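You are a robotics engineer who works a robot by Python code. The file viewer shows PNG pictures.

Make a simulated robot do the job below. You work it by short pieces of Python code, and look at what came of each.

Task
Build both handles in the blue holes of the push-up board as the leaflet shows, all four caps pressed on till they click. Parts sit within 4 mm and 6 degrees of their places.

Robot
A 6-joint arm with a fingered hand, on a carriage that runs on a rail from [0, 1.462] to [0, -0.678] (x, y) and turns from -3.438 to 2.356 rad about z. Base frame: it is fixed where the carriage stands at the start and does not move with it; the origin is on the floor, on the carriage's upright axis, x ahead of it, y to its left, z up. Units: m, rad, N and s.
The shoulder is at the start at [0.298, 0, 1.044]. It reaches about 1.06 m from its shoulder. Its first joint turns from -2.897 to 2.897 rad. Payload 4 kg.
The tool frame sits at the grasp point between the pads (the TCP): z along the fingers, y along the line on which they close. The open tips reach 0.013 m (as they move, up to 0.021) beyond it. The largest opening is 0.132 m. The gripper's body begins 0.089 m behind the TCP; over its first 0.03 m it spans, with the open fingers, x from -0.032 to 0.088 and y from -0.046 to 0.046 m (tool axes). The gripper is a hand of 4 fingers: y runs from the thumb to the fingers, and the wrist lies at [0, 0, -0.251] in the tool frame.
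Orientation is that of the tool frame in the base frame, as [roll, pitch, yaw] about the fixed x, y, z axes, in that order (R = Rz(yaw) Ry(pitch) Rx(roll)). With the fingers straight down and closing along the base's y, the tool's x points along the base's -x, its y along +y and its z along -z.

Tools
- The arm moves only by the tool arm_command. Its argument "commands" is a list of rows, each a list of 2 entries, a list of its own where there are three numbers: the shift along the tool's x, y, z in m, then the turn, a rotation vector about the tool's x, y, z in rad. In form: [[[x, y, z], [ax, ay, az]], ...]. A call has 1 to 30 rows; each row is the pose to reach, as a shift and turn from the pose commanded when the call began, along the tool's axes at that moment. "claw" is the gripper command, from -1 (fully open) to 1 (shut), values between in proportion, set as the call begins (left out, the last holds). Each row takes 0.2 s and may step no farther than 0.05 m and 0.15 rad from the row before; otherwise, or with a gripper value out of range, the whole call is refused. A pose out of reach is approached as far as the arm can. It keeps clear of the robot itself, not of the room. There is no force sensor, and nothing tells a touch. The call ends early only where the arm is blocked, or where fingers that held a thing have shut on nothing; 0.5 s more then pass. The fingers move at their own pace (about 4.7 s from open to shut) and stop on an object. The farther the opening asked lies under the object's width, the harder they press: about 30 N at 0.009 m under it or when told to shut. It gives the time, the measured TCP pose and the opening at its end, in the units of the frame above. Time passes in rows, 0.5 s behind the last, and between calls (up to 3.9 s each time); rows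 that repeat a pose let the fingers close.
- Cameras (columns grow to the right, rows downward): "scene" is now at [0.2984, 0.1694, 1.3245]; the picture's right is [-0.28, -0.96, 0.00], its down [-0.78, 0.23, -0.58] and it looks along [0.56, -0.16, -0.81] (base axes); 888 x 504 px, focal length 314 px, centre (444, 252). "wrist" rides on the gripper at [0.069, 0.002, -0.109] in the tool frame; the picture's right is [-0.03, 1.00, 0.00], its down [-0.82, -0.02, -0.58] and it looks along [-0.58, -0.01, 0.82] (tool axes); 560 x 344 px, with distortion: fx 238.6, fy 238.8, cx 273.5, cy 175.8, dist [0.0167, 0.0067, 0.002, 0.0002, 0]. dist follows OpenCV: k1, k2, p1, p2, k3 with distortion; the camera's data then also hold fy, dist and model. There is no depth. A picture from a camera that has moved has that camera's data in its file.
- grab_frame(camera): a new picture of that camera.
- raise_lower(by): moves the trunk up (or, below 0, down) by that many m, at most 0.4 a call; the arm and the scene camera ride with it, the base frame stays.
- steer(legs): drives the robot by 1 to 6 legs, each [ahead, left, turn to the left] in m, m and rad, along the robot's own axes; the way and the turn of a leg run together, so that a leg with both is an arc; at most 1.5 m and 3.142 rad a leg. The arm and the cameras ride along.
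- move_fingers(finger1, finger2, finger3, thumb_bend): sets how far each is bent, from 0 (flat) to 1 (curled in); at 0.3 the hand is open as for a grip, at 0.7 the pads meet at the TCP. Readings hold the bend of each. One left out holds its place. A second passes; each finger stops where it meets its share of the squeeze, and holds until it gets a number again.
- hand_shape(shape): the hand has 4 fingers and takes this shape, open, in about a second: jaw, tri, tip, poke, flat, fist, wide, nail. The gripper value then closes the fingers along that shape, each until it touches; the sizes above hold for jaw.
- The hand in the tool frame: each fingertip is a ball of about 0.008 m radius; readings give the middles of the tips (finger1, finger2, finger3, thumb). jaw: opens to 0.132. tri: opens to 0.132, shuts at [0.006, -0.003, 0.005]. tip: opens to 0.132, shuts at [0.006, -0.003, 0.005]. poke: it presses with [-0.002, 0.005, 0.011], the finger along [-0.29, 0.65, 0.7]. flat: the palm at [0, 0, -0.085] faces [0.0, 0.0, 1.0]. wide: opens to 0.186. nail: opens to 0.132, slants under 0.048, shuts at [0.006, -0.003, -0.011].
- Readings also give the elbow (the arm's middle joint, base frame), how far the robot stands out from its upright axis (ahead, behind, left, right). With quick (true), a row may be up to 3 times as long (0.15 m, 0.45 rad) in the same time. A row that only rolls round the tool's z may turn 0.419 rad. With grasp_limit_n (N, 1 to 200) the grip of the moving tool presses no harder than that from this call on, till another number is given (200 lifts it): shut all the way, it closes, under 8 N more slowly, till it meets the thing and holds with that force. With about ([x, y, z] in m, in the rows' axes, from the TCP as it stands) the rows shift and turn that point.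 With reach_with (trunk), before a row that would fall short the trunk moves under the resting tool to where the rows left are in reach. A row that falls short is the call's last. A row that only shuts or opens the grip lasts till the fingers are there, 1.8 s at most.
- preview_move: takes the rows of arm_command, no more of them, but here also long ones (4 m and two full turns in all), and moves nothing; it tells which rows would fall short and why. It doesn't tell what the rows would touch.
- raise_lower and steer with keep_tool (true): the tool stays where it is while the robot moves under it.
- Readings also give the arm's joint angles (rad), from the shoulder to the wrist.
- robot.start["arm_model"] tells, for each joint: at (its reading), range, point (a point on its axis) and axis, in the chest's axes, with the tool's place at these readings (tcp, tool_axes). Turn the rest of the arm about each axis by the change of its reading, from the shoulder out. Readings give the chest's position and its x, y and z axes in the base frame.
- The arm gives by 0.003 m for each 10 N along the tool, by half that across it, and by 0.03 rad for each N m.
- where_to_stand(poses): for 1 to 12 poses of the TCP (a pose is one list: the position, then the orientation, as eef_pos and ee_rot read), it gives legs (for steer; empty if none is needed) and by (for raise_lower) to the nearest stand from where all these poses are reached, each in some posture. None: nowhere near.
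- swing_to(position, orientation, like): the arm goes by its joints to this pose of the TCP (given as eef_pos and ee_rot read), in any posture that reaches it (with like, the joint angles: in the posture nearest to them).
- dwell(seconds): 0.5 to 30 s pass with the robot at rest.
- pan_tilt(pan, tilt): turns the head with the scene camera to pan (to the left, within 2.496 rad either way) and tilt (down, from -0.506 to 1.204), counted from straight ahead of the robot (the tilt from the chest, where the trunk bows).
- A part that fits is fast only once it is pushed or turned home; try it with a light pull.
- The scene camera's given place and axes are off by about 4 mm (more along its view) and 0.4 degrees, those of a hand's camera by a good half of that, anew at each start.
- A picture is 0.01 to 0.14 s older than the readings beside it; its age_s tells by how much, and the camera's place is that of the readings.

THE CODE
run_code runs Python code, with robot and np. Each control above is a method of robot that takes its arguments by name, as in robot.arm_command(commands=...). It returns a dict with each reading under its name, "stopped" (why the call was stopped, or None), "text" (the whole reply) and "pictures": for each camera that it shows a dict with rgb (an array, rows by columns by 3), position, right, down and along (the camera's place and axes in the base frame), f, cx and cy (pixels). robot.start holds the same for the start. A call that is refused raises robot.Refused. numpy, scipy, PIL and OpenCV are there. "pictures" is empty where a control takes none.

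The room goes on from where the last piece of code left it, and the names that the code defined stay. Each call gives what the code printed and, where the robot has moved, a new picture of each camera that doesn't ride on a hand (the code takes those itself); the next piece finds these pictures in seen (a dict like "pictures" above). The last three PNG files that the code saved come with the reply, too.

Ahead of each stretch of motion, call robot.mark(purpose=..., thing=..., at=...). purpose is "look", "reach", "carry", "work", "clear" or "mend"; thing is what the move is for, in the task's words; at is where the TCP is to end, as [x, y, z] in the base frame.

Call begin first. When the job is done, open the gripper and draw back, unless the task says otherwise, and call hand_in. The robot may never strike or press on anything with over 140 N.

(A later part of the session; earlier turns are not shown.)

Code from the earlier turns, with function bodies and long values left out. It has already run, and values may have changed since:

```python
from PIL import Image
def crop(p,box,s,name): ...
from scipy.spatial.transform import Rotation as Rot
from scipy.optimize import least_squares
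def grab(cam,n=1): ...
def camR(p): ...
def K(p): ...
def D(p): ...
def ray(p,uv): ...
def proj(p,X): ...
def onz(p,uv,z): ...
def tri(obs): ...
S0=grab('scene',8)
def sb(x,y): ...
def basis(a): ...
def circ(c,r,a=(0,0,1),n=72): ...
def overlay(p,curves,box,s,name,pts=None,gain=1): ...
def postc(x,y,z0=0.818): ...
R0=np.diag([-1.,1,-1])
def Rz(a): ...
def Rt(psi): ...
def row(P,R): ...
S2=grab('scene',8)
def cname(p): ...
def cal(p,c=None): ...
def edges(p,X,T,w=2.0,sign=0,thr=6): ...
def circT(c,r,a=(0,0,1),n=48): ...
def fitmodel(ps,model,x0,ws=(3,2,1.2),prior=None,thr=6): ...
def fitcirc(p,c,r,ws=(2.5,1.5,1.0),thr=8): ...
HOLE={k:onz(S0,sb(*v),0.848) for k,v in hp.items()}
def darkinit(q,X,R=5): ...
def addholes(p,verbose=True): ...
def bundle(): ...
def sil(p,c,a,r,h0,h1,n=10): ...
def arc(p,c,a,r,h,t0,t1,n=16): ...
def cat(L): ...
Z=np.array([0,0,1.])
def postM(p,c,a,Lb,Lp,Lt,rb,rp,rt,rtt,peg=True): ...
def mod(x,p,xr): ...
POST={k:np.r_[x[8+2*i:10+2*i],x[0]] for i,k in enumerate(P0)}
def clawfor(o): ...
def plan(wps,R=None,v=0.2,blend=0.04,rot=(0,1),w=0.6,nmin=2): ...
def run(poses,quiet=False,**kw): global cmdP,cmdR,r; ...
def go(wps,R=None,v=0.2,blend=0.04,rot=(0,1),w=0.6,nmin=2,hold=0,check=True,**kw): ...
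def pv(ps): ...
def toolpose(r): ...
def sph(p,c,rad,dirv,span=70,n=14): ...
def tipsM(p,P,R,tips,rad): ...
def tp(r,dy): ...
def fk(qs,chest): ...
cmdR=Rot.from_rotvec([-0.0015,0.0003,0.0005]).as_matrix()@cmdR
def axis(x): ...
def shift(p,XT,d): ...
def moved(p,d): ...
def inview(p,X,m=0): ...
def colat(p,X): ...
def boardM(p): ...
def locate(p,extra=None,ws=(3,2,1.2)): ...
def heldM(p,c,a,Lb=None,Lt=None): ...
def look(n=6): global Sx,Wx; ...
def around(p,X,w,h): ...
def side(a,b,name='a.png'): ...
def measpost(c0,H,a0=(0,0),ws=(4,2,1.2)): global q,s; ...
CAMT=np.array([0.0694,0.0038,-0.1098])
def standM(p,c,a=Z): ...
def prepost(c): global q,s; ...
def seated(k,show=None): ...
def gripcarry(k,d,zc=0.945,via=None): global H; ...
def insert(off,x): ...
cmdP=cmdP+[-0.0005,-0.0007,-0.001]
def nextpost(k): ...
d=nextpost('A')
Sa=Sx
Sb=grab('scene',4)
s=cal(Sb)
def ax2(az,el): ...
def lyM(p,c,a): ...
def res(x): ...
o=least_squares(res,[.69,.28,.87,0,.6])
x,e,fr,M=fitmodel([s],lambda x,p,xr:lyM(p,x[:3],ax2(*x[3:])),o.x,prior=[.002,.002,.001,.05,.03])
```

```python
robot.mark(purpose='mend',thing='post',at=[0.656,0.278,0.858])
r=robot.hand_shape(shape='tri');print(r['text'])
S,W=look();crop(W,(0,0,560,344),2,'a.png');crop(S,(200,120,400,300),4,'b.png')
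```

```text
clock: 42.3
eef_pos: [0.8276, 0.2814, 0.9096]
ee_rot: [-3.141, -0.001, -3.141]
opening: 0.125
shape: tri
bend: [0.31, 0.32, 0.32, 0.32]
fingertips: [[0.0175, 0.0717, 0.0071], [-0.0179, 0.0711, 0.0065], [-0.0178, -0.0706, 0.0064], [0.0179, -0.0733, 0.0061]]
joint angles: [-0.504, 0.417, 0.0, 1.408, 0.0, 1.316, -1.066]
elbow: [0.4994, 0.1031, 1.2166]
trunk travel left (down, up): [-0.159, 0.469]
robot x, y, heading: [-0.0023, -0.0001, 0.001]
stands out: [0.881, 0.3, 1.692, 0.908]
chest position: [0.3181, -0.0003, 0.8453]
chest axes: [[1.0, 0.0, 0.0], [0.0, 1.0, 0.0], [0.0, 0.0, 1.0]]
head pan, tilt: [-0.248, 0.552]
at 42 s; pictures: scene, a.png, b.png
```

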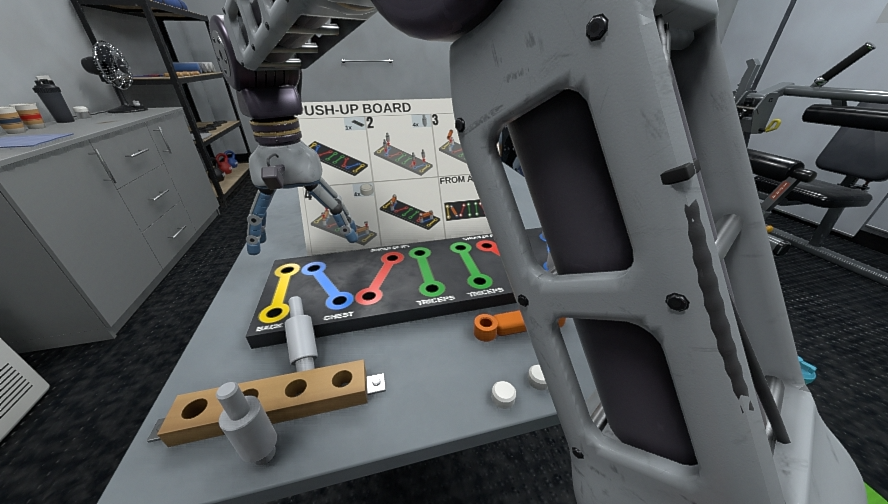

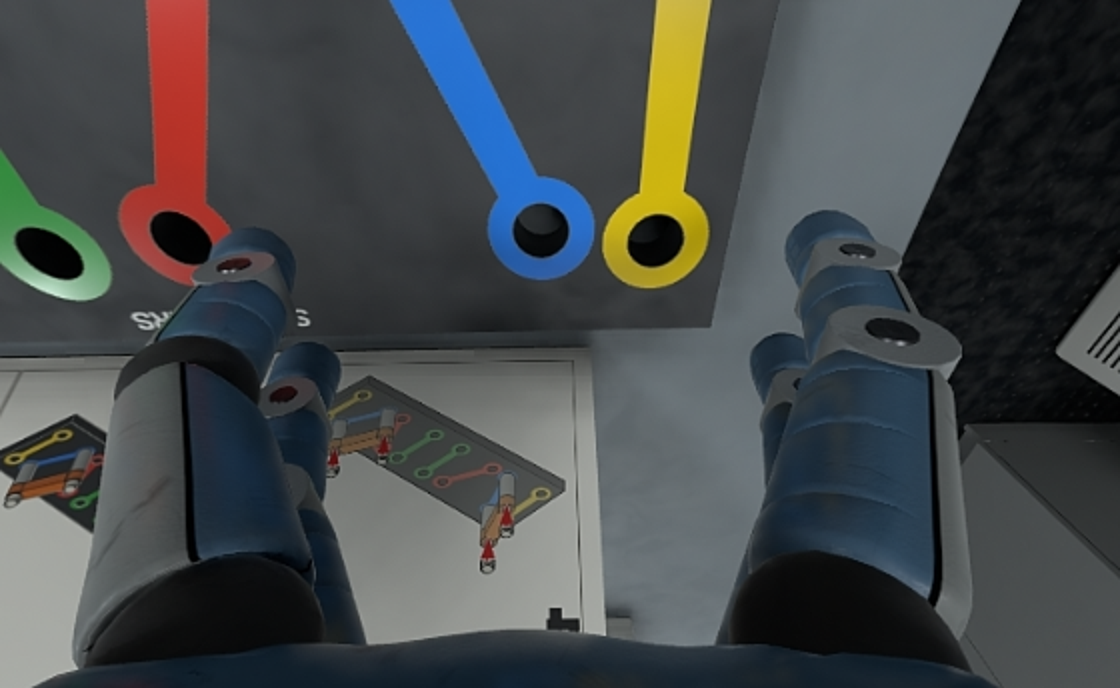

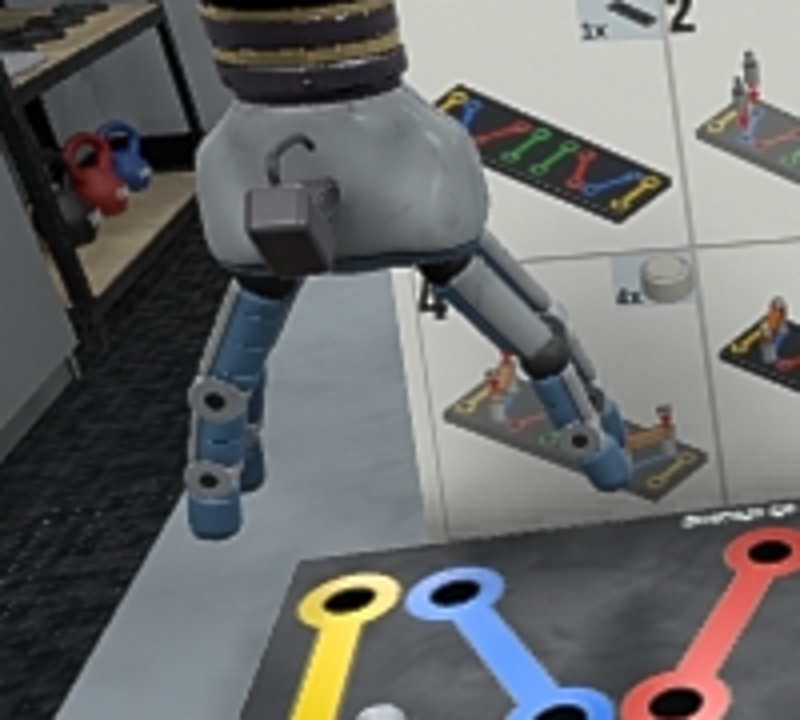

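```python
def Ry(d): return Rot.from_rotvec([0,np.radians(d),0]).as_matrix()
aL=ax2(np.radians(9),np.radians(26.5));cL=np.array([0.673,0.281,0.864])
Rg=Rz(np.radians(9))@Ry(32)@R0
PF=np.array([-0.018,0,0.005])
G=cL-aL*0.016-Rg@PF
A1=G-Rg[:,2]*0.05;print(G,A1)
go([(0.76,0.285,0.94),A1],Rg,v=0.12,claw=clawfor(0.06))
print(r['fingertips'],r['bend'],r['joint angles'])
S,W=look();q=locate(W);s=cal(S);print('cam in tool',cmdR.T@(q['position']-cmdP))
overlay(q,[standM(q,cL,aL)[0],boardM(q)[0]],(0,0,560,344),2.5,'a.png',gain=1.3);crop(S,(200,200,400,420),4,'b.png')
```

```text
[0.6464 0.2768 0.8706] [0.6726 0.2809 0.913 ]
t 44.6 n 9 cmd [0.6726 0.2809 0.913 ] err mm [-0.6  0.2  1. ] rot mrad [2.1 0.8 5.1] open 0.0597 stopped None
[[0.0186, 0.0377, 0.0058], [-0.0177, 0.0384, 0.0046], [-0.0184, -0.0383, 0.005], [0.0188, -0.0373, 0.0045]] [0.52, 0.52, 0.52, 0.52] [-0.557, 0.412, 0.0, 1.508, 0.211, 1.742, -1.196]
locate [-0.6  0.5 -0.3  0.  -1.8  0.2] n 331 e 0.13 fr 0.76
cam in tool [ 0.0706  0.0025 -0.1112]
at 45 s; pictures: scene, a.png, b.png
```

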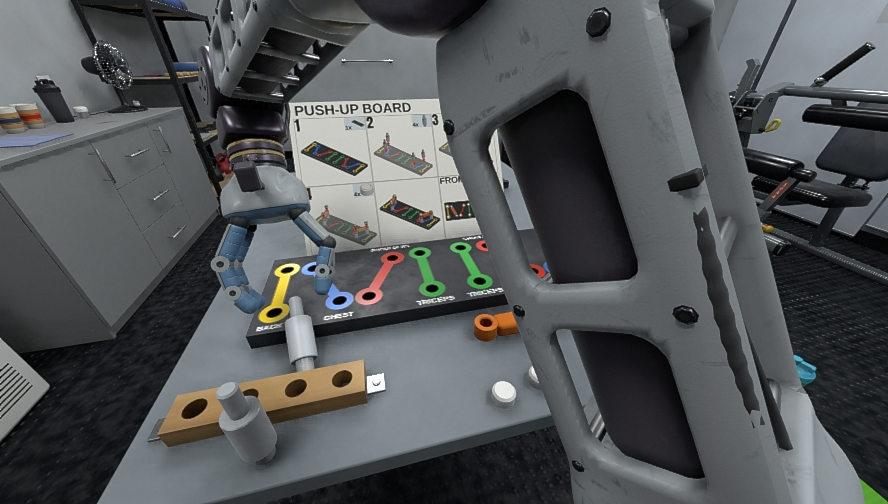

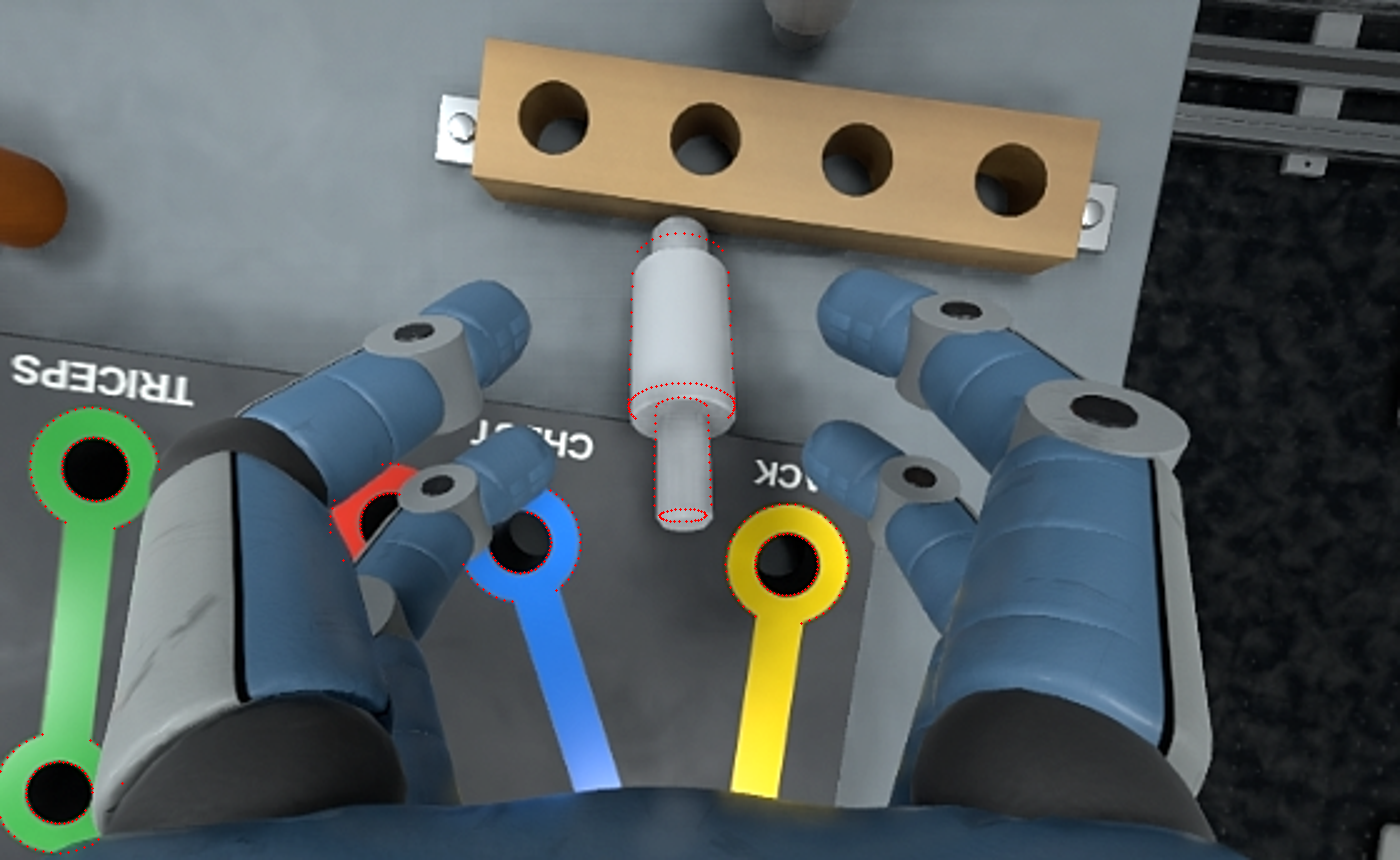

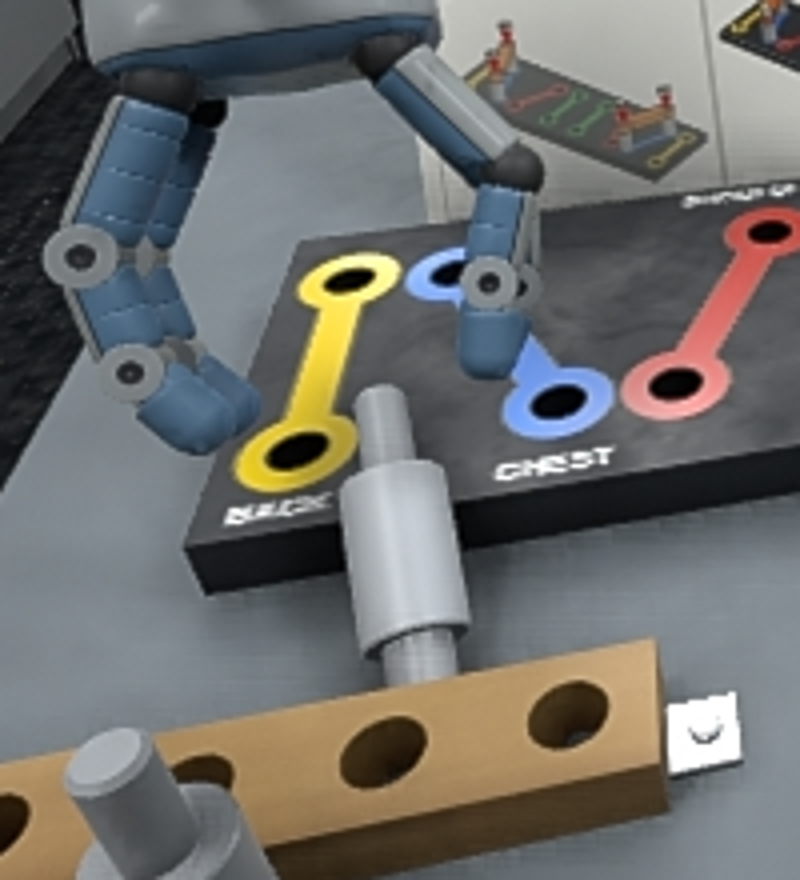

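```python
x,e,fr,M=fitmodel([q,s],lambda x,p,xr:(standM if cname(p)=='wrist' else lyM)(p,x[:3],ax2(*x[3:])),[0.6775,0.2815,0.8605,0.157,0.47],ws=(3,2,1.2),prior=[.01,.01,.01,.1,.1],thr=3);print(x,np.degrees(x[3:]),e,fr)
cL=x[:3];aL=ax2(*x[3:])
side(overlay(q,[standM(q,cL,aL)[0]],(220,75,330,225),5,None),overlay(s,[lyM(s,cL,aL)[0]],(260,285,345,390),7,None))
G=cL-aL*0.019-Rg@PF;print(G,G+Rg@PF)
el=np.degrees(x[4]);H=HOLE['bLf']
for psi in (9,20,30):
    Ri=Rz(np.radians(psi))@Ry(32-(90-el))@R0
    I=H+[0,0,.035]-Ri@PF
    print(psi,I,pv([(G,Rg),(G+[0,0,.05],Rg),(I+[0,0,.05],Ri),(I,Ri)]))
```

```text
[0.677  0.282  0.8605 0.1676 0.433 ] [ 9.6035 24.8084] 0.16750674988630387 0.68359375
[0.6475 0.2771 0.8663] [0.66   0.2791 0.8526]
9 [0.807  0.2766 0.8751] every row is in reach
20 [0.8079 0.2733 0.8751] every row is in reach
30 [0.8092 0.2704 0.8751] every row is in reach
at 45 s; pictures: scene, a.png
```

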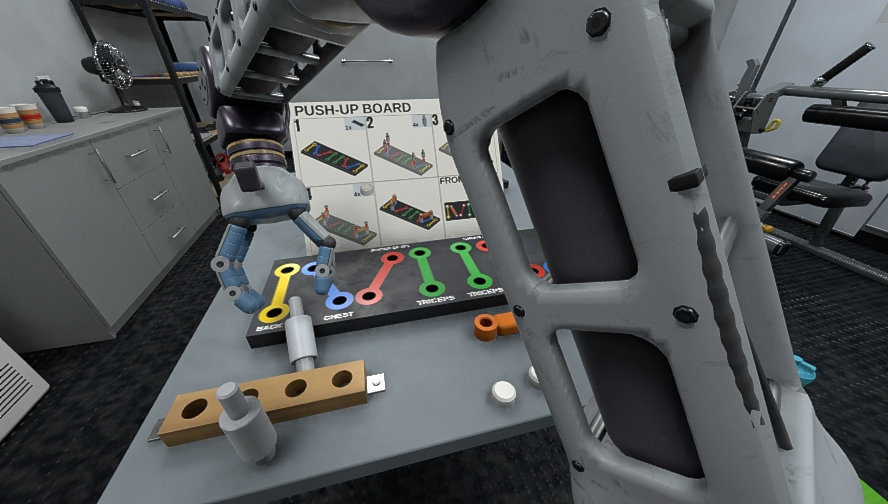

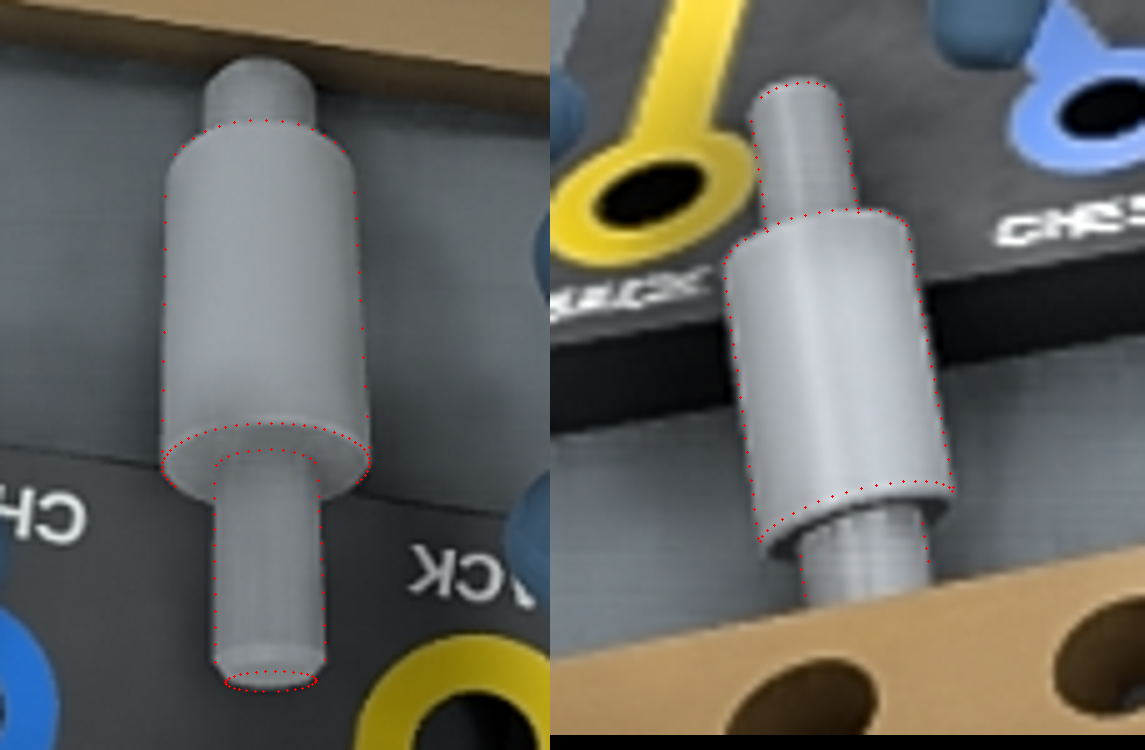

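```python
Rg=Rz(np.radians(9.4))@Ry(32)@R0
G=cL-aL*0.019-Rg@PF-Rg@np.array([0.0009,-0.001,-0.001])
go([G],Rg,v=0.06,claw=clawfor(0.046))
print(r['fingertips'],r['bend'])
S,W=look();q=locate(W);s=cal(S);print('cam in tool',cmdR.T@(q['position']-cmdP))
x,e,fr,M=fitmodel([q],lambda x,p,xr:standM(p,x[:3],ax2(*x[3:])),x,ws=(3,2,1.2),prior=[.001,.001,.001,.01,.01],thr=3);print(x,np.degrees(x[3:]),e,fr)
tcp=q['position']-cmdR@CAMT;pp=tcp+cmdR@PF;a=ax2(*x[3:]);dd=pp-x[:3];print('along',dd@a,'across',dd-a*(dd@a))
side(overlay(q,[standM(q,x[:3],a)[0]],(170,75,380,260),4,None),overlay(s,[],(220,250,370,390),5,None))
```

```text
t 46.3 n 7 cmd [0.6476 0.278  0.865 ] err mm [0.7 2.  0.3] rot mrad [ 2.1  0.8 -1.8] open 0.0457 stopped None
[[0.0174, 0.0309, 0.0045], [-0.0182, 0.0308, 0.0047], [-0.0181, -0.0309, 0.005], [0.0174, -0.0307, 0.0056]] [0.56, 0.56, 0.56, 0.56]
locate [-0.1  1.1 -0.2  0.1  0.1  2. ] n 127 e 0.28 fr 0.54
cam in tool [ 0.0694  0.0036 -0.1102]
[0.677  0.2818 0.86   0.1644 0.4244] [ 9.4222 24.3186] 0.23369086787751261 0.6785714285714286
along -0.018797065017906078 across [ 0.0002  0.0009 -0.0007]
at 46 s; pictures: scene, a.png
```

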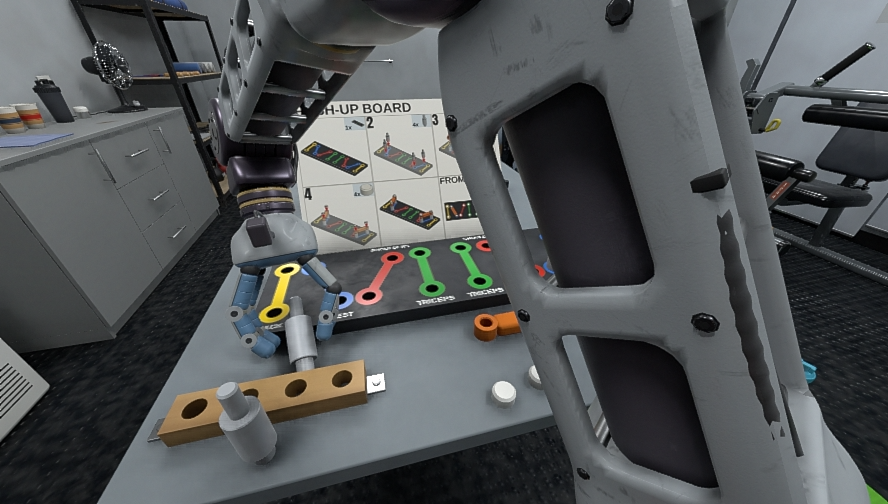

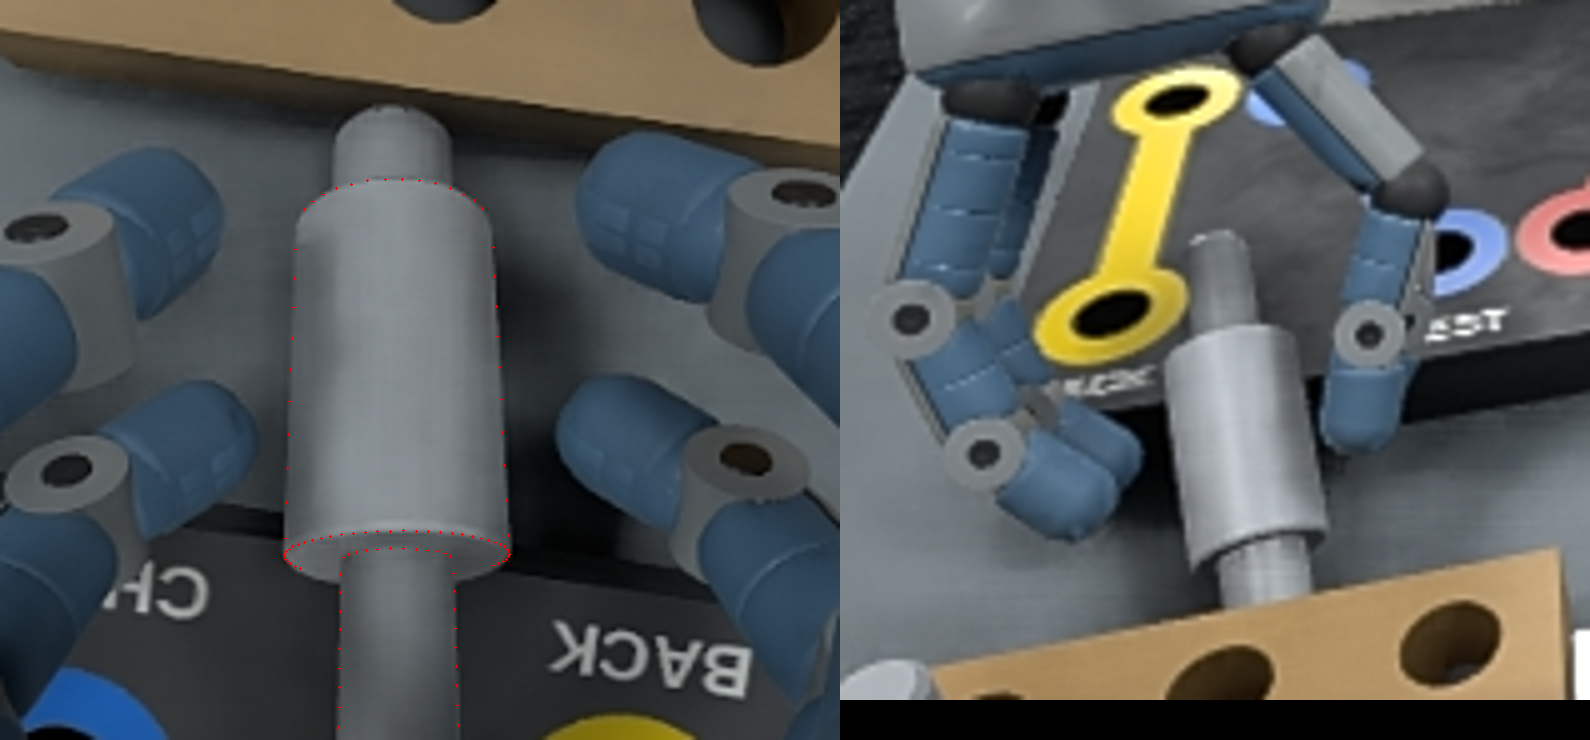

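```python
r=robot.move_fingers(finger2=0.7,finger3=0.7);print(r['fingertips'],r['bend'],r['opening'],r['stopped'])
S,W=look();q=locate(W);s=cal(S)
x,e,fr,M=fitmodel([q],lambda x,p,xr:standM(p,x[:3],ax2(*x[3:])),x,ws=(3,2,1.2),prior=[.003,.003,.003,.03,.03],thr=3);print(x,np.degrees(x[3:]),e,fr)
side(overlay(q,[standM(q,x[:3],ax2(*x[3:]))[0]],(170,75,380,260),4,None),overlay(s,[],(220,250,370,390),5,None))
```

```text
[[0.0174, 0.0309, 0.0045], [-0.0175, 0.0228, 0.0076], [-0.0179, -0.0225, 0.0079], [0.0174, -0.0307, 0.0056]] [0.56, 0.61, 0.61, 0.56] 0.046 None
locate [-0.1  1.1 -0.5  0.1 -0.1  0.4] n 98 e 0.26 fr 0.59
[0.6765 0.2837 0.8594 0.1911 0.424 ] [10.9474 24.2943] 0.2534650751739103 0.65
at 48 s; pictures: scene, a.png
```

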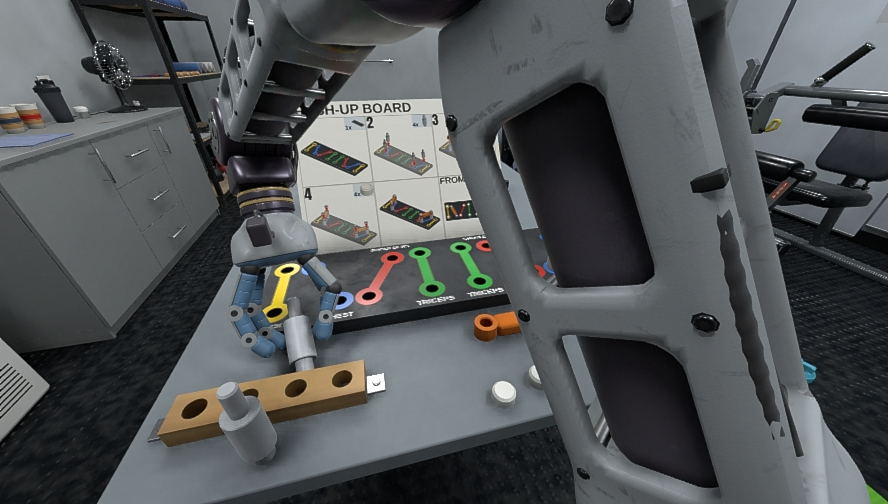

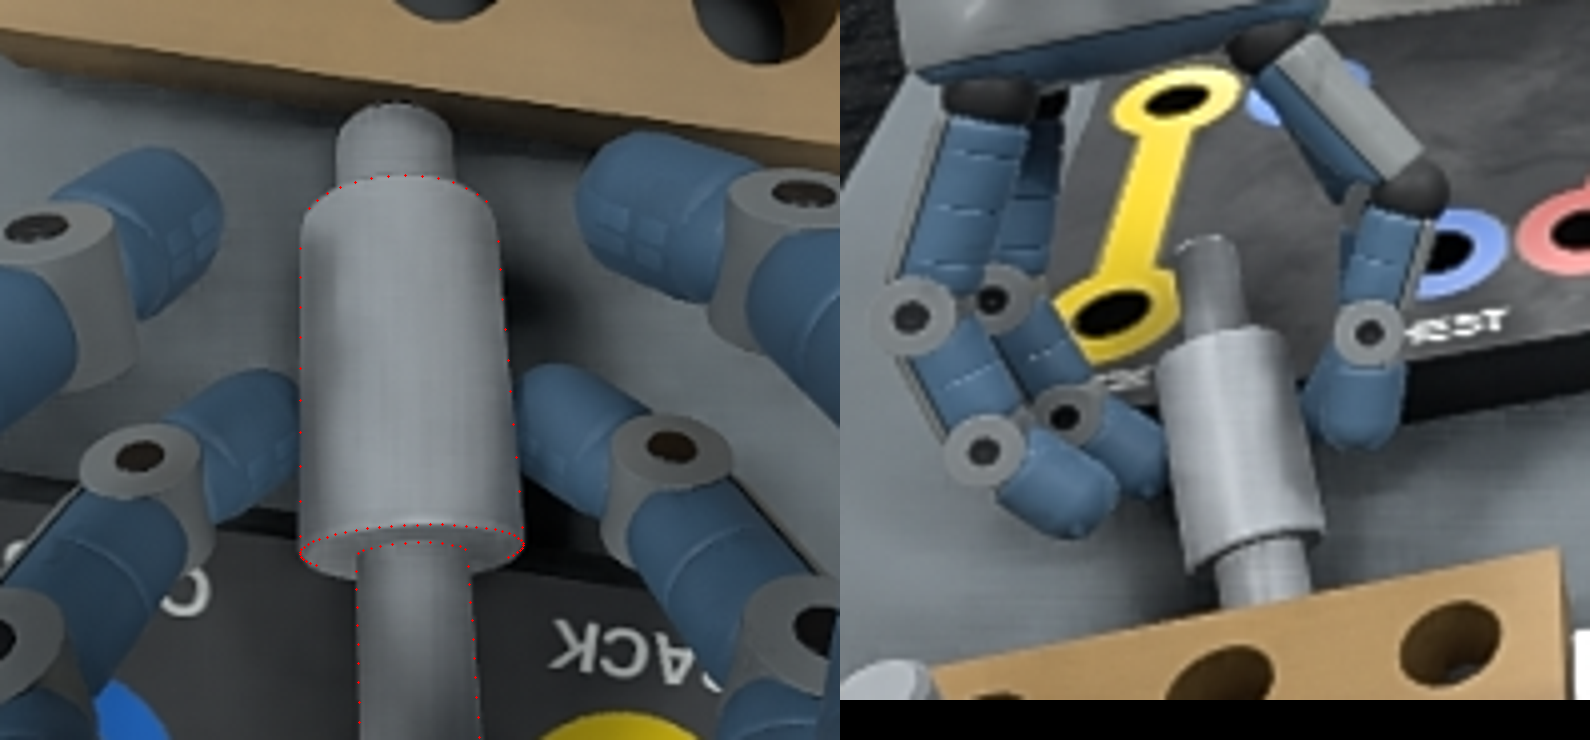

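```python
tcp=q['position']-cmdR@CAMT;cT=cmdR.T@(x[:3]-tcp);aT=cmdR.T@ax2(*x[3:]);print(cT,aT)
R1=Rz(np.radians(12))@Ry(18)@R0
pp=cmdP+cmdR@PF
go([pp+[0.004,0,0.032]-R1@PF],R1,v=0.05,w=0.35,rot=(0.1,1))
print(r['fingertips'])
S,W=look();q=locate(W);s=cal(S)
tcp=q['position']-cmdR@CAMT;a=cmdR@aT
x,e,fr,M=fitmodel([q],lambda x,p,xr:standM(p,x[:3],ax2(*x[3:])),np.r_[tcp+cmdR@cT,np.arctan2(a[1],a[0]),np.arcsin(a[2])],ws=(5,3,2,1.2),prior=[.005,.005,.005,.1,.1],thr=3);print(x,np.degrees(x[3:]),e,fr)
print(cmdR.T@(x[:3]-tcp),cmdR.T@ax2(*x[3:]))
side(overlay(q,[standM(q,x[:3],ax2(*x[3:]))[0]],(170,75,380,280),4,None),overlay(s,[],(220,230,370,390),5,None))
```

```text
[-0.0276  0.0012 -0.0103] [-0.5546  0.0246 -0.8317]
t 49.5 n 8 cmd [0.6488 0.2769 0.8936] err mm [1.  0.6 0.2] rot mrad [ 3.9  2.7 -0.3] open 0.046 stopped None
[[0.0174, 0.0309, 0.0045], [-0.0175, 0.0228, 0.0076], [-0.0184, -0.0213, 0.0087], [0.0174, -0.0307, 0.0056]]
locate [-1.6 -0.7 -0.3 -0.4 -0.3 -0.7] n 259 e 0.18 fr 0.73
[0.6782 0.2843 0.8955 0.2425 0.7062] [13.8961 40.4628] 0.1650536570064926 0.7285714285714285
[-0.0272  0.0021 -0.0103] [-0.5227  0.0252 -0.8522]
at 50 s; pictures: scene, a.png
```

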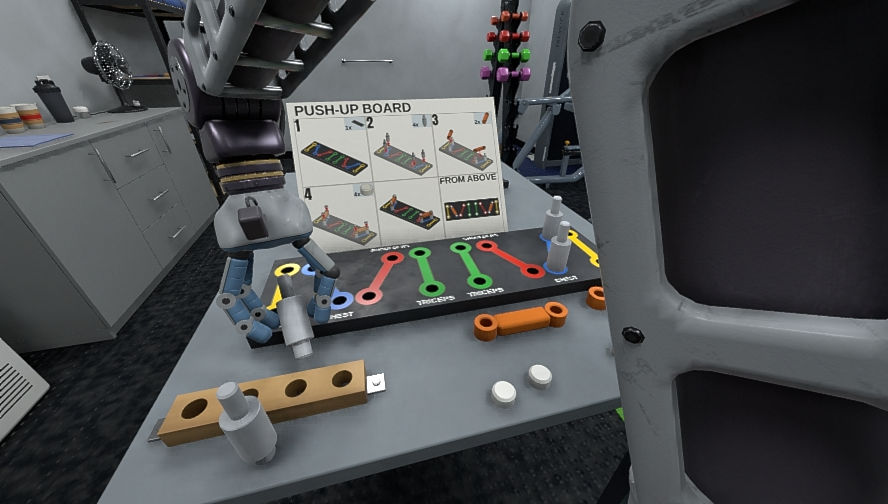

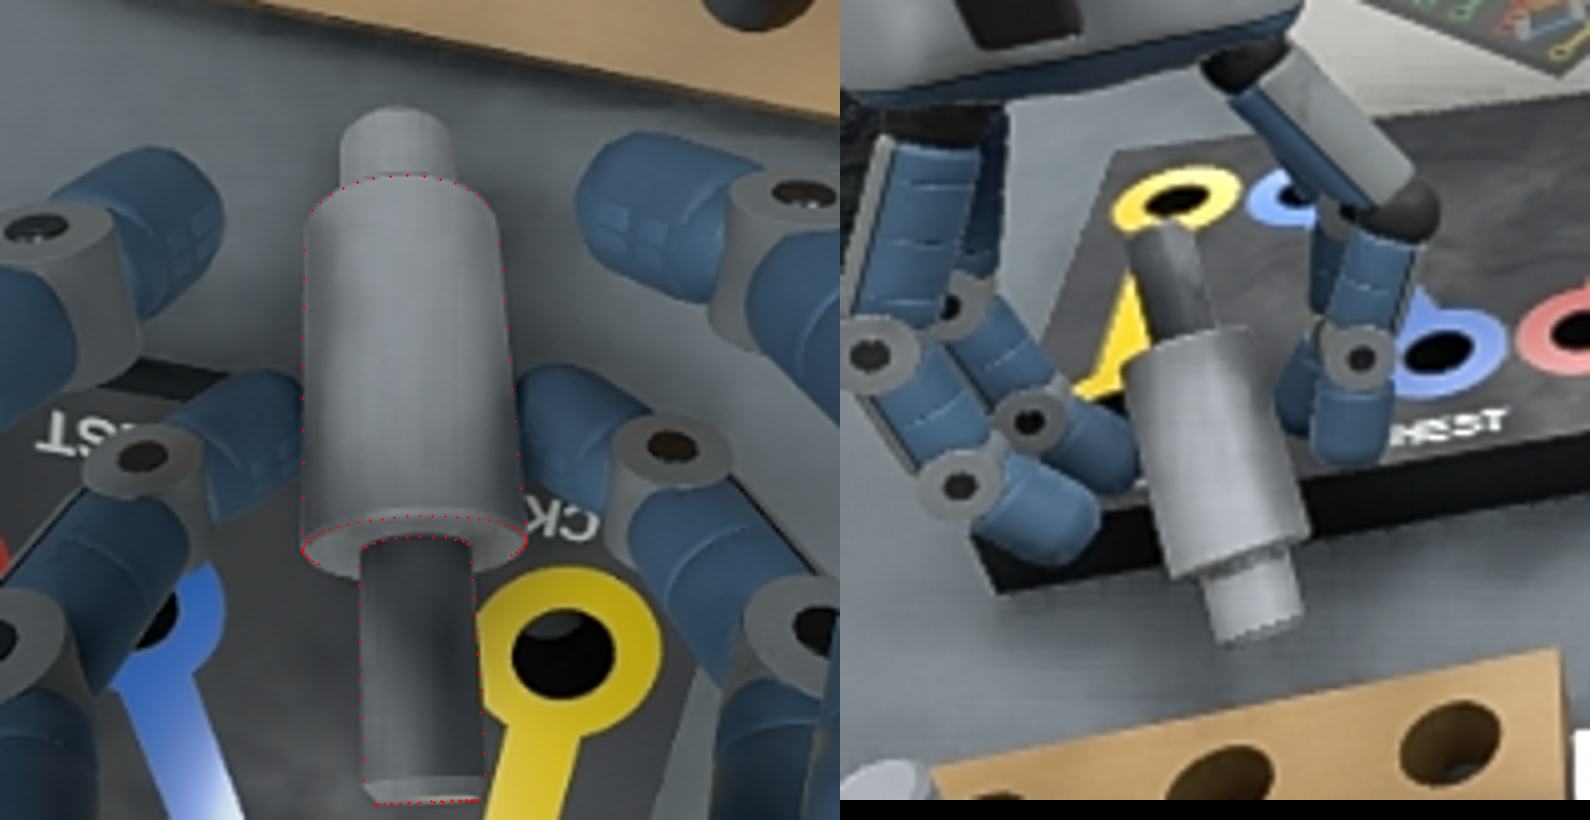

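```python
cT=cmdR.T@(x[:3]-tcp);aT=cmdR.T@ax2(*x[3:])
def upright(R,aT):
    a=R@aT;v=np.cross(a,Z);return Rot.from_rotvec(v/np.linalg.norm(v)*np.arcsin(np.linalg.norm(v))).as_matrix()@R
Ri=upright(Rz(np.radians(24))@Ry(-31.5)@R0,aT)
I=H+[0,0,.074+.010]-Ri@cT;print(I)
robot.mark(purpose='carry',thing='post',at=list(I-[0,0,.03]))
go([(0.68,0.277,0.935),I+[0,0,0.025],I],Ri,v=0.1,w=0.45,rot=(0,0.85))
print(r['fingertips'],r['joint angles'])
def pinchM(p,c,a,peg=True):
    if cname(p)=='wrist':
        L=[arc(p,c,a,.016,-.0005,-85,85,30),sil(p,c,a,.008,.004,.030,10),arc(p,c,a,.008,0,-70,70,12),arc(p,c,a,.016,-.0535,-80,80,20),sil(p,c,a,.016,-.052,-.003,16)]
        if peg:L+=[sil(p,c,a,.01,-.072,-.066,4),arc(p,c,a,.01,-.0725,-80,80,20)]
        return cat(L)
    return heldM(p,c,a)
def measpinch(peg=True):
    global q,s,x
    S,W=look();q=locate(W);s=cal(S)
    tcp=q['position']-cmdR@CAMT;a=cmdR@aT
    x,e,fr,M=fitmodel([q,s],lambda x,p,xr:pinchM(p,x[:3],axis(x[3:]),peg),np.r_[tcp+cmdR@cT,a[:2]/a[2]],ws=(5,3,2,1.2),prior=[.005,.005,.005,.1,.1],thr=3)
    off=x[:3]-axis(x[3:5])*.074-H;print(x,e,fr,'peg off',np.round(off*1e3,1))
    side(overlay(q,[pinchM(q,x[:3],axis(x[3:]),peg)[0],boardM(q)[0]],(170,50,380,280),4,None,gain=1.3),overlay(s,[pinchM(s,x[:3],axis(x[3:]))[0]],around(s,x[:3]-[0,0,.02],100,120),7,None))
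    return off
off=measpinch()
```

```text
[0.8089 0.2707 0.9067]
t 53.4 n 17 cmd [0.8089 0.2707 0.9067] err mm [ 1.2  1.1 -0.2] rot mrad [2.8 0.1 0.7] open 0.046 stopped None
[[0.0174, 0.0309, 0.0045], [-0.0175, 0.0228, 0.0076], [-0.0184, -0.0213, 0.0087], [0.0174, -0.0307, 0.0056]] [-0.518, 0.098, 0.0, 1.97, -0.058, 0.522, -1.422]
locate [-0.9 -0.5  0.3 -0.1 -0.5 -1.2] n 161 e 0.16 fr 0.75
[ 0.823   0.2774  0.9295 -0.0337 -0.0104] 0.25060727668161886 0.6752136752136753 peg off [ 0.9 -1.2  9.8]
at 53 s; pictures: scene, a.png
```

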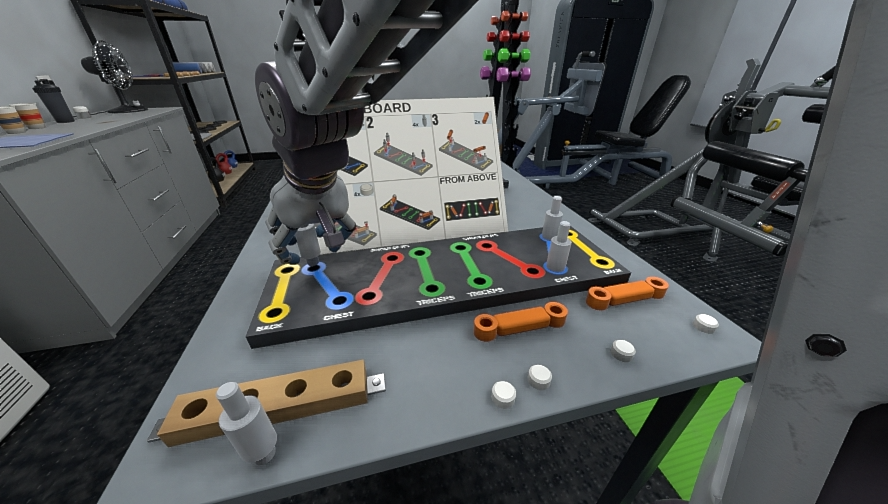

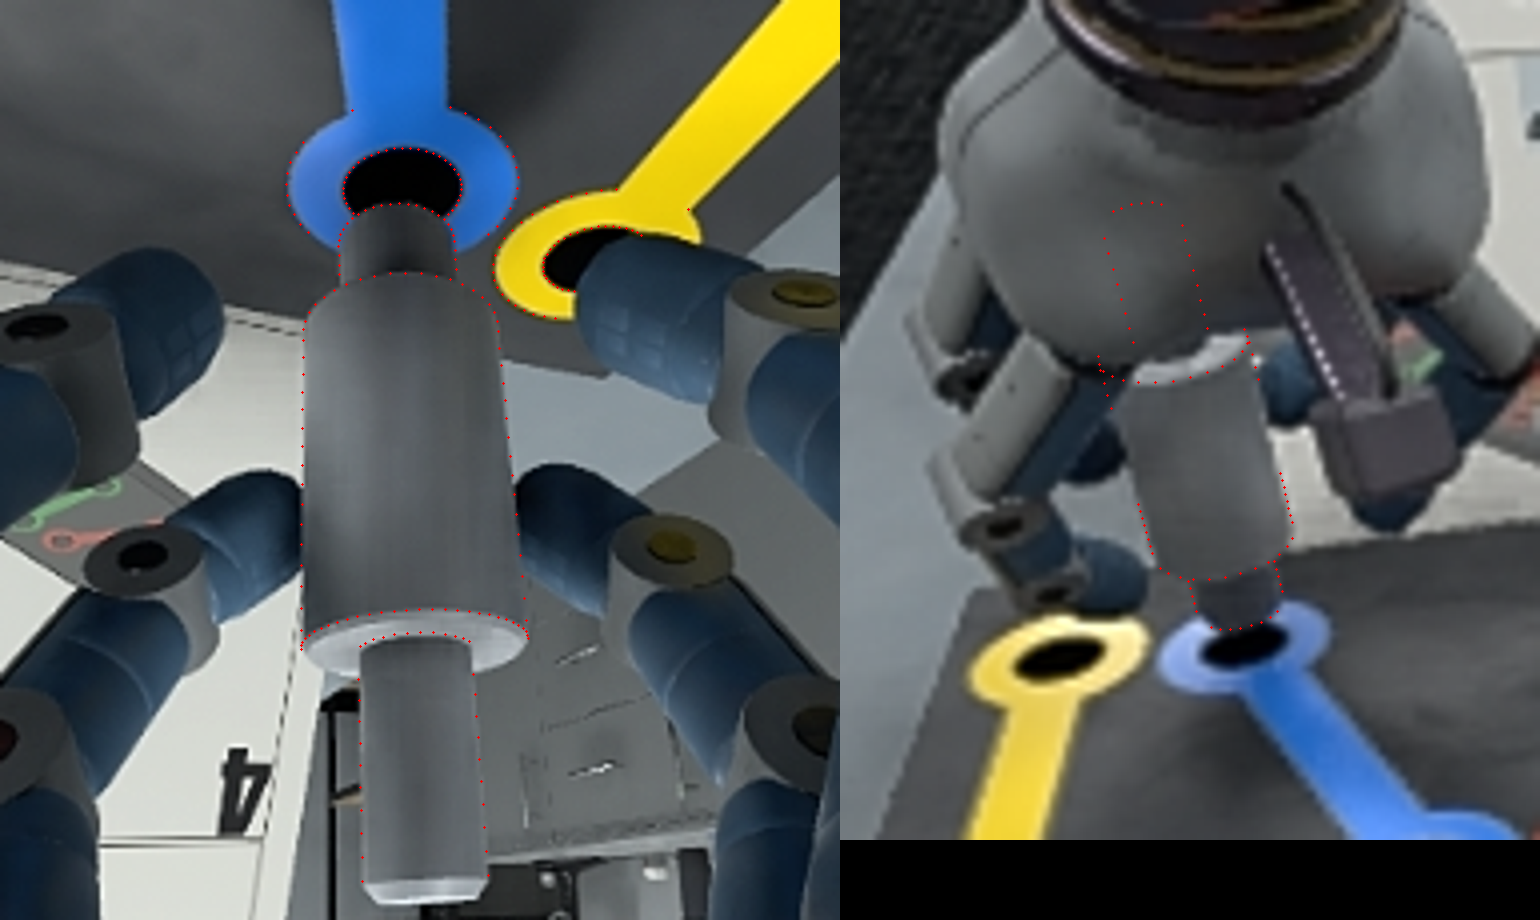

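```python
x0=x.copy();tcp=q['position']-cmdR@CAMT
print('in hand',cmdR.T@(x[:3]-tcp),cmdR.T@axis(x[3:]),'before',cT,aT)
def m2(x,p,xr):
    c=x[:3];a=axis(x[3:5]);Lp=x[5];Lt=x[6];b=x[7]
    if cname(p)=='wrist':
        return cat([arc(p,c,a,.016+b,-.0005,-85,85,30),sil(p,c,a,.008+b,.004,.030,10),arc(p,c,a,.008+b,0,-70,70,12),arc(p,c,a,.016+b,-.0535,-80,80,20),sil(p,c,a,.016+b,-.052,-.003,16),sil(p,c,a,.01+b,-.070,-.066,4),arc(p,c,a,.01+b,-.054-Lp+.0015,-80,80,20),arc(p,c,a,.008+b,Lt-.0015,-70,70,12)])
    return cat([sil(p,c,a,.016+b,-.052,-.01,16),arc(p,c,a,.016+b,-.0535,-70,70,12),arc(p,c,a,.016+b,-.0005,-30,70,10),sil(p,c,a,.01+b,-.070,-.062,4),arc(p,c,a,.01+b,-.054-Lp+.0015,-60,60,10)])
for ps in ([q],[q,s]):
  for pb in (1e-6,1e-3):
    x,e,fr,M=fitmodel(ps,m2,np.r_[x0,.02,.033,0],prior=[.005,.005,.005,.1,.1,.003,.002,pb],thr=3)
    a=axis(x[3:5]);dd=tcp+cmdR@[-.018,0,.008]-x[:3]
    print(x,round(e,2),round(fr,2),'peg off',np.round((x[:3]-a*.074-H)*1e3,1),'pinch off axis',np.round((dd-a*(dd@a))*1e3,1))
```

```text
in hand [-0.0256  0.0016 -0.0118] [-0.4925  0.0293 -0.8698] before [-0.0272  0.0021 -0.0103] [-0.5227  0.0252 -0.8522]
[ 0.8219  0.2769  0.9301 -0.047  -0.0163  0.0204  0.0316 -0.    ] 0.19 0.72 peg off [ 0.8 -1.2 10.4] pinch off axis [4.1 0.7 0.2]
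[ 0.8191  0.2757  0.9312 -0.0702 -0.0265  0.0208  0.0308 -0.0003] 0.18 0.82 peg off [-0.3 -1.7 11.7] pinch off axis [6.3 1.7 0.5]
[ 0.8228  0.2773  0.9296 -0.0371 -0.0119  0.0201  0.0319 -0.    ] 0.21 0.75 peg off [ 0.9 -1.2  9.9] pinch off axis [3.4 0.4 0.1]
[ 0.8222  0.277   0.9298 -0.0411 -0.0138  0.0202  0.0318 -0.0001] 0.21 0.77 peg off [ 0.6 -1.3 10.1] pinch off axis [3.9 0.7 0.2]
at 53 s; pictures: none, as the robot has not moved
```

```python
x=x0;a=axis(x[3:]*0.8);tipw=x[:3]-axis(x[3:])*.074
cT=cmdR.T@(x[:3]-tcp);aT=cmdR.T@axis(x[3:])
tipT=cmdR.T@(tipw-cmdP);Ri=upright(cmdR,cmdR.T@a)
P1=H+[0,0,0.003]-Ri@tipT
go([P1,P1-[0,0,0.0235]],Ri,v=0.022,blend=0.003,rot=(0,0.22))
print(r['fingertips']);off=measpinch(False)
```

```text
t 55.5 n 9 cmd [0.8094 0.2723 0.8769] err mm [1.1 2.4 2.2] rot mrad [ 4.1 -3.7  0.2] open 0.046 stopped None
[[0.0174, 0.0309, 0.0045], [-0.0175, 0.0228, 0.0076], [-0.0184, -0.0213, 0.0087], [0.0174, -0.0307, 0.0056]]
locate [-0.6 -1.1 -0.   8.3 -0.   0.1] n 94 e 0.18 fr 0.70
[ 0.8238  0.2794  0.9014  0.0036 -0.0023] 0.301820273721578 0.5242718446601942 peg off [ -1.    0.2 -18.4]
at 56 s; pictures: scene, a.png
```

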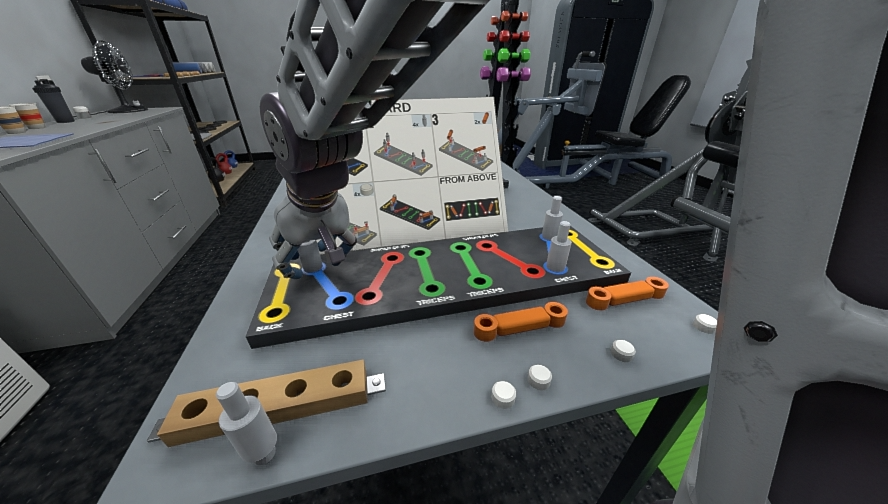

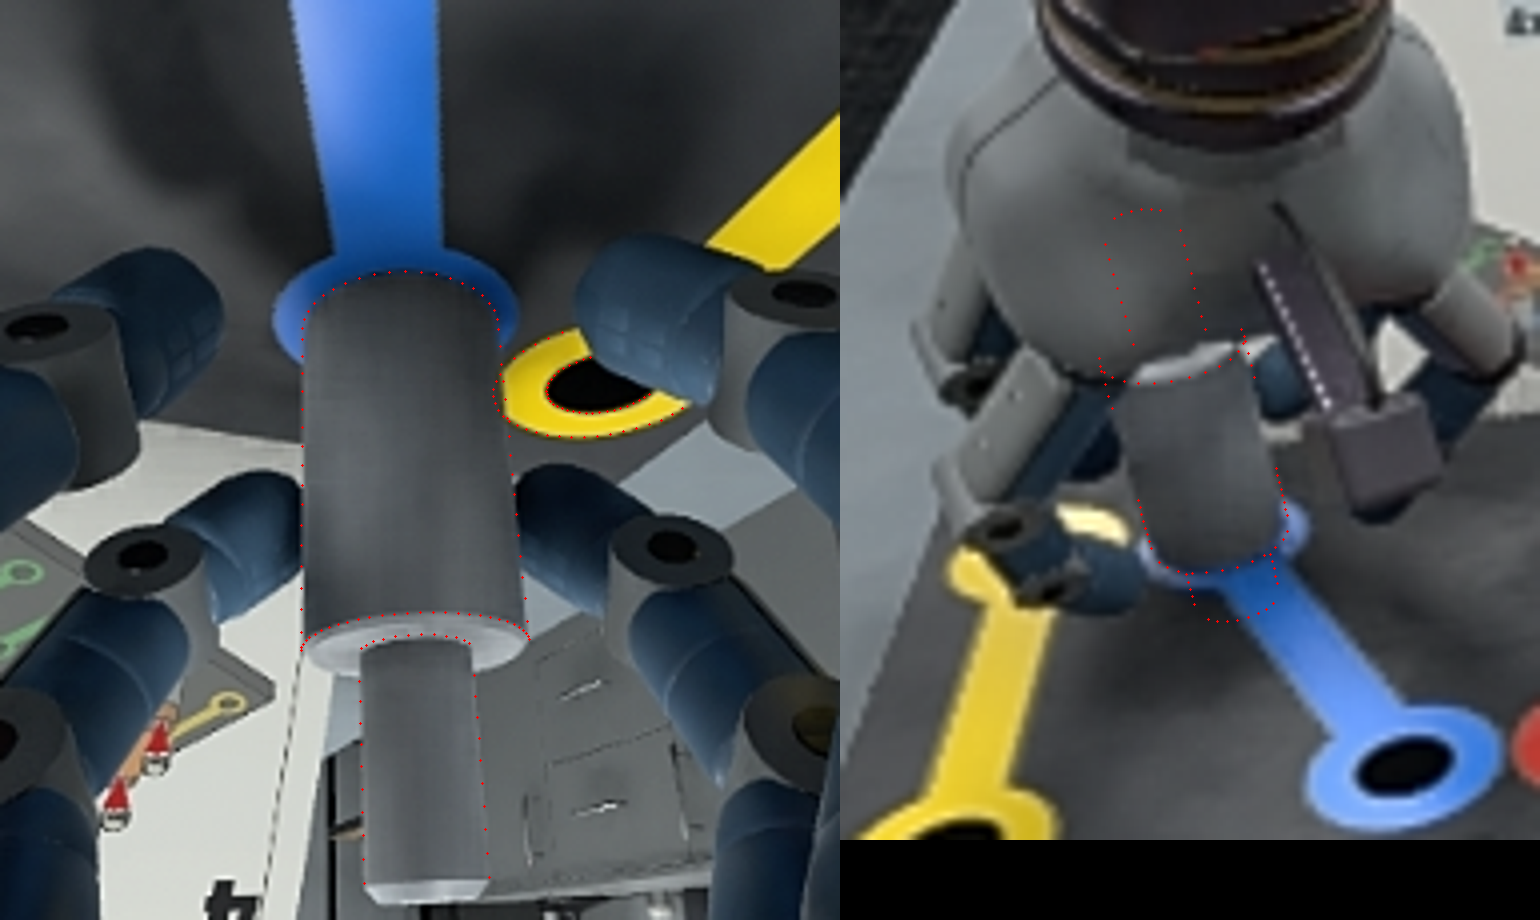

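```python
robot.mark(purpose='clear',thing='post',at=[0.76,0.265,0.955])
run([(cmdP,cmdR)],claw=clawfor(0.052));print(r['fingertips'])
go([(0.765,0.262,0.95)],Rz(np.radians(20))@Ry(-24)@R0,v=0.14,rot=(0.4,1))
c=POST['B'];robot.mark(purpose='reach',thing='post',at=[c[0],c[1],0.877])
r=robot.hand_shape(shape='jaw')
go([(0.68,0.28,0.99),(c[0],c[1],0.99),(c[0],c[1],0.877)],R0,v=0.16,blend=0.04,rot=(0,0.6),claw=clawfor(0.046))
d=prepost(c);seated('bLf','b.png')
```

```text
t 57.2 n 1 cmd [0.8094 0.2723 0.8769] err mm [1.1 2.4 2.1] rot mrad [ 4.1 -3.7  0.2] open 0.0533 stopped None
[[0.0183, 0.0356, 0.0049], [-0.018, 0.0338, 0.0048], [-0.0183, -0.0347, 0.0049], [0.0175, -0.0345, 0.0055]]
t 58.7 n 5 cmd [0.765 0.262 0.95 ] err mm [-0.1  1.1  0.2] rot mrad [-1.5 -2.8 -2.5] open 0.0533 stopped None
t 62.6 n 13 cmd [0.5309 0.3028 0.877 ] err mm [0.7 1.1 0.4] rot mrad [0.6 2.  5.6] open 0.045 stopped None
post-tcp [-0.4  0.2 15.6] e 0.18 fr 0.77
bLf dz,tilt [ 0.0009 -0.0227  0.0047] 0.17001964240930195 0.8137254901960784
at 63 s; pictures: scene, a.png, b.png
```

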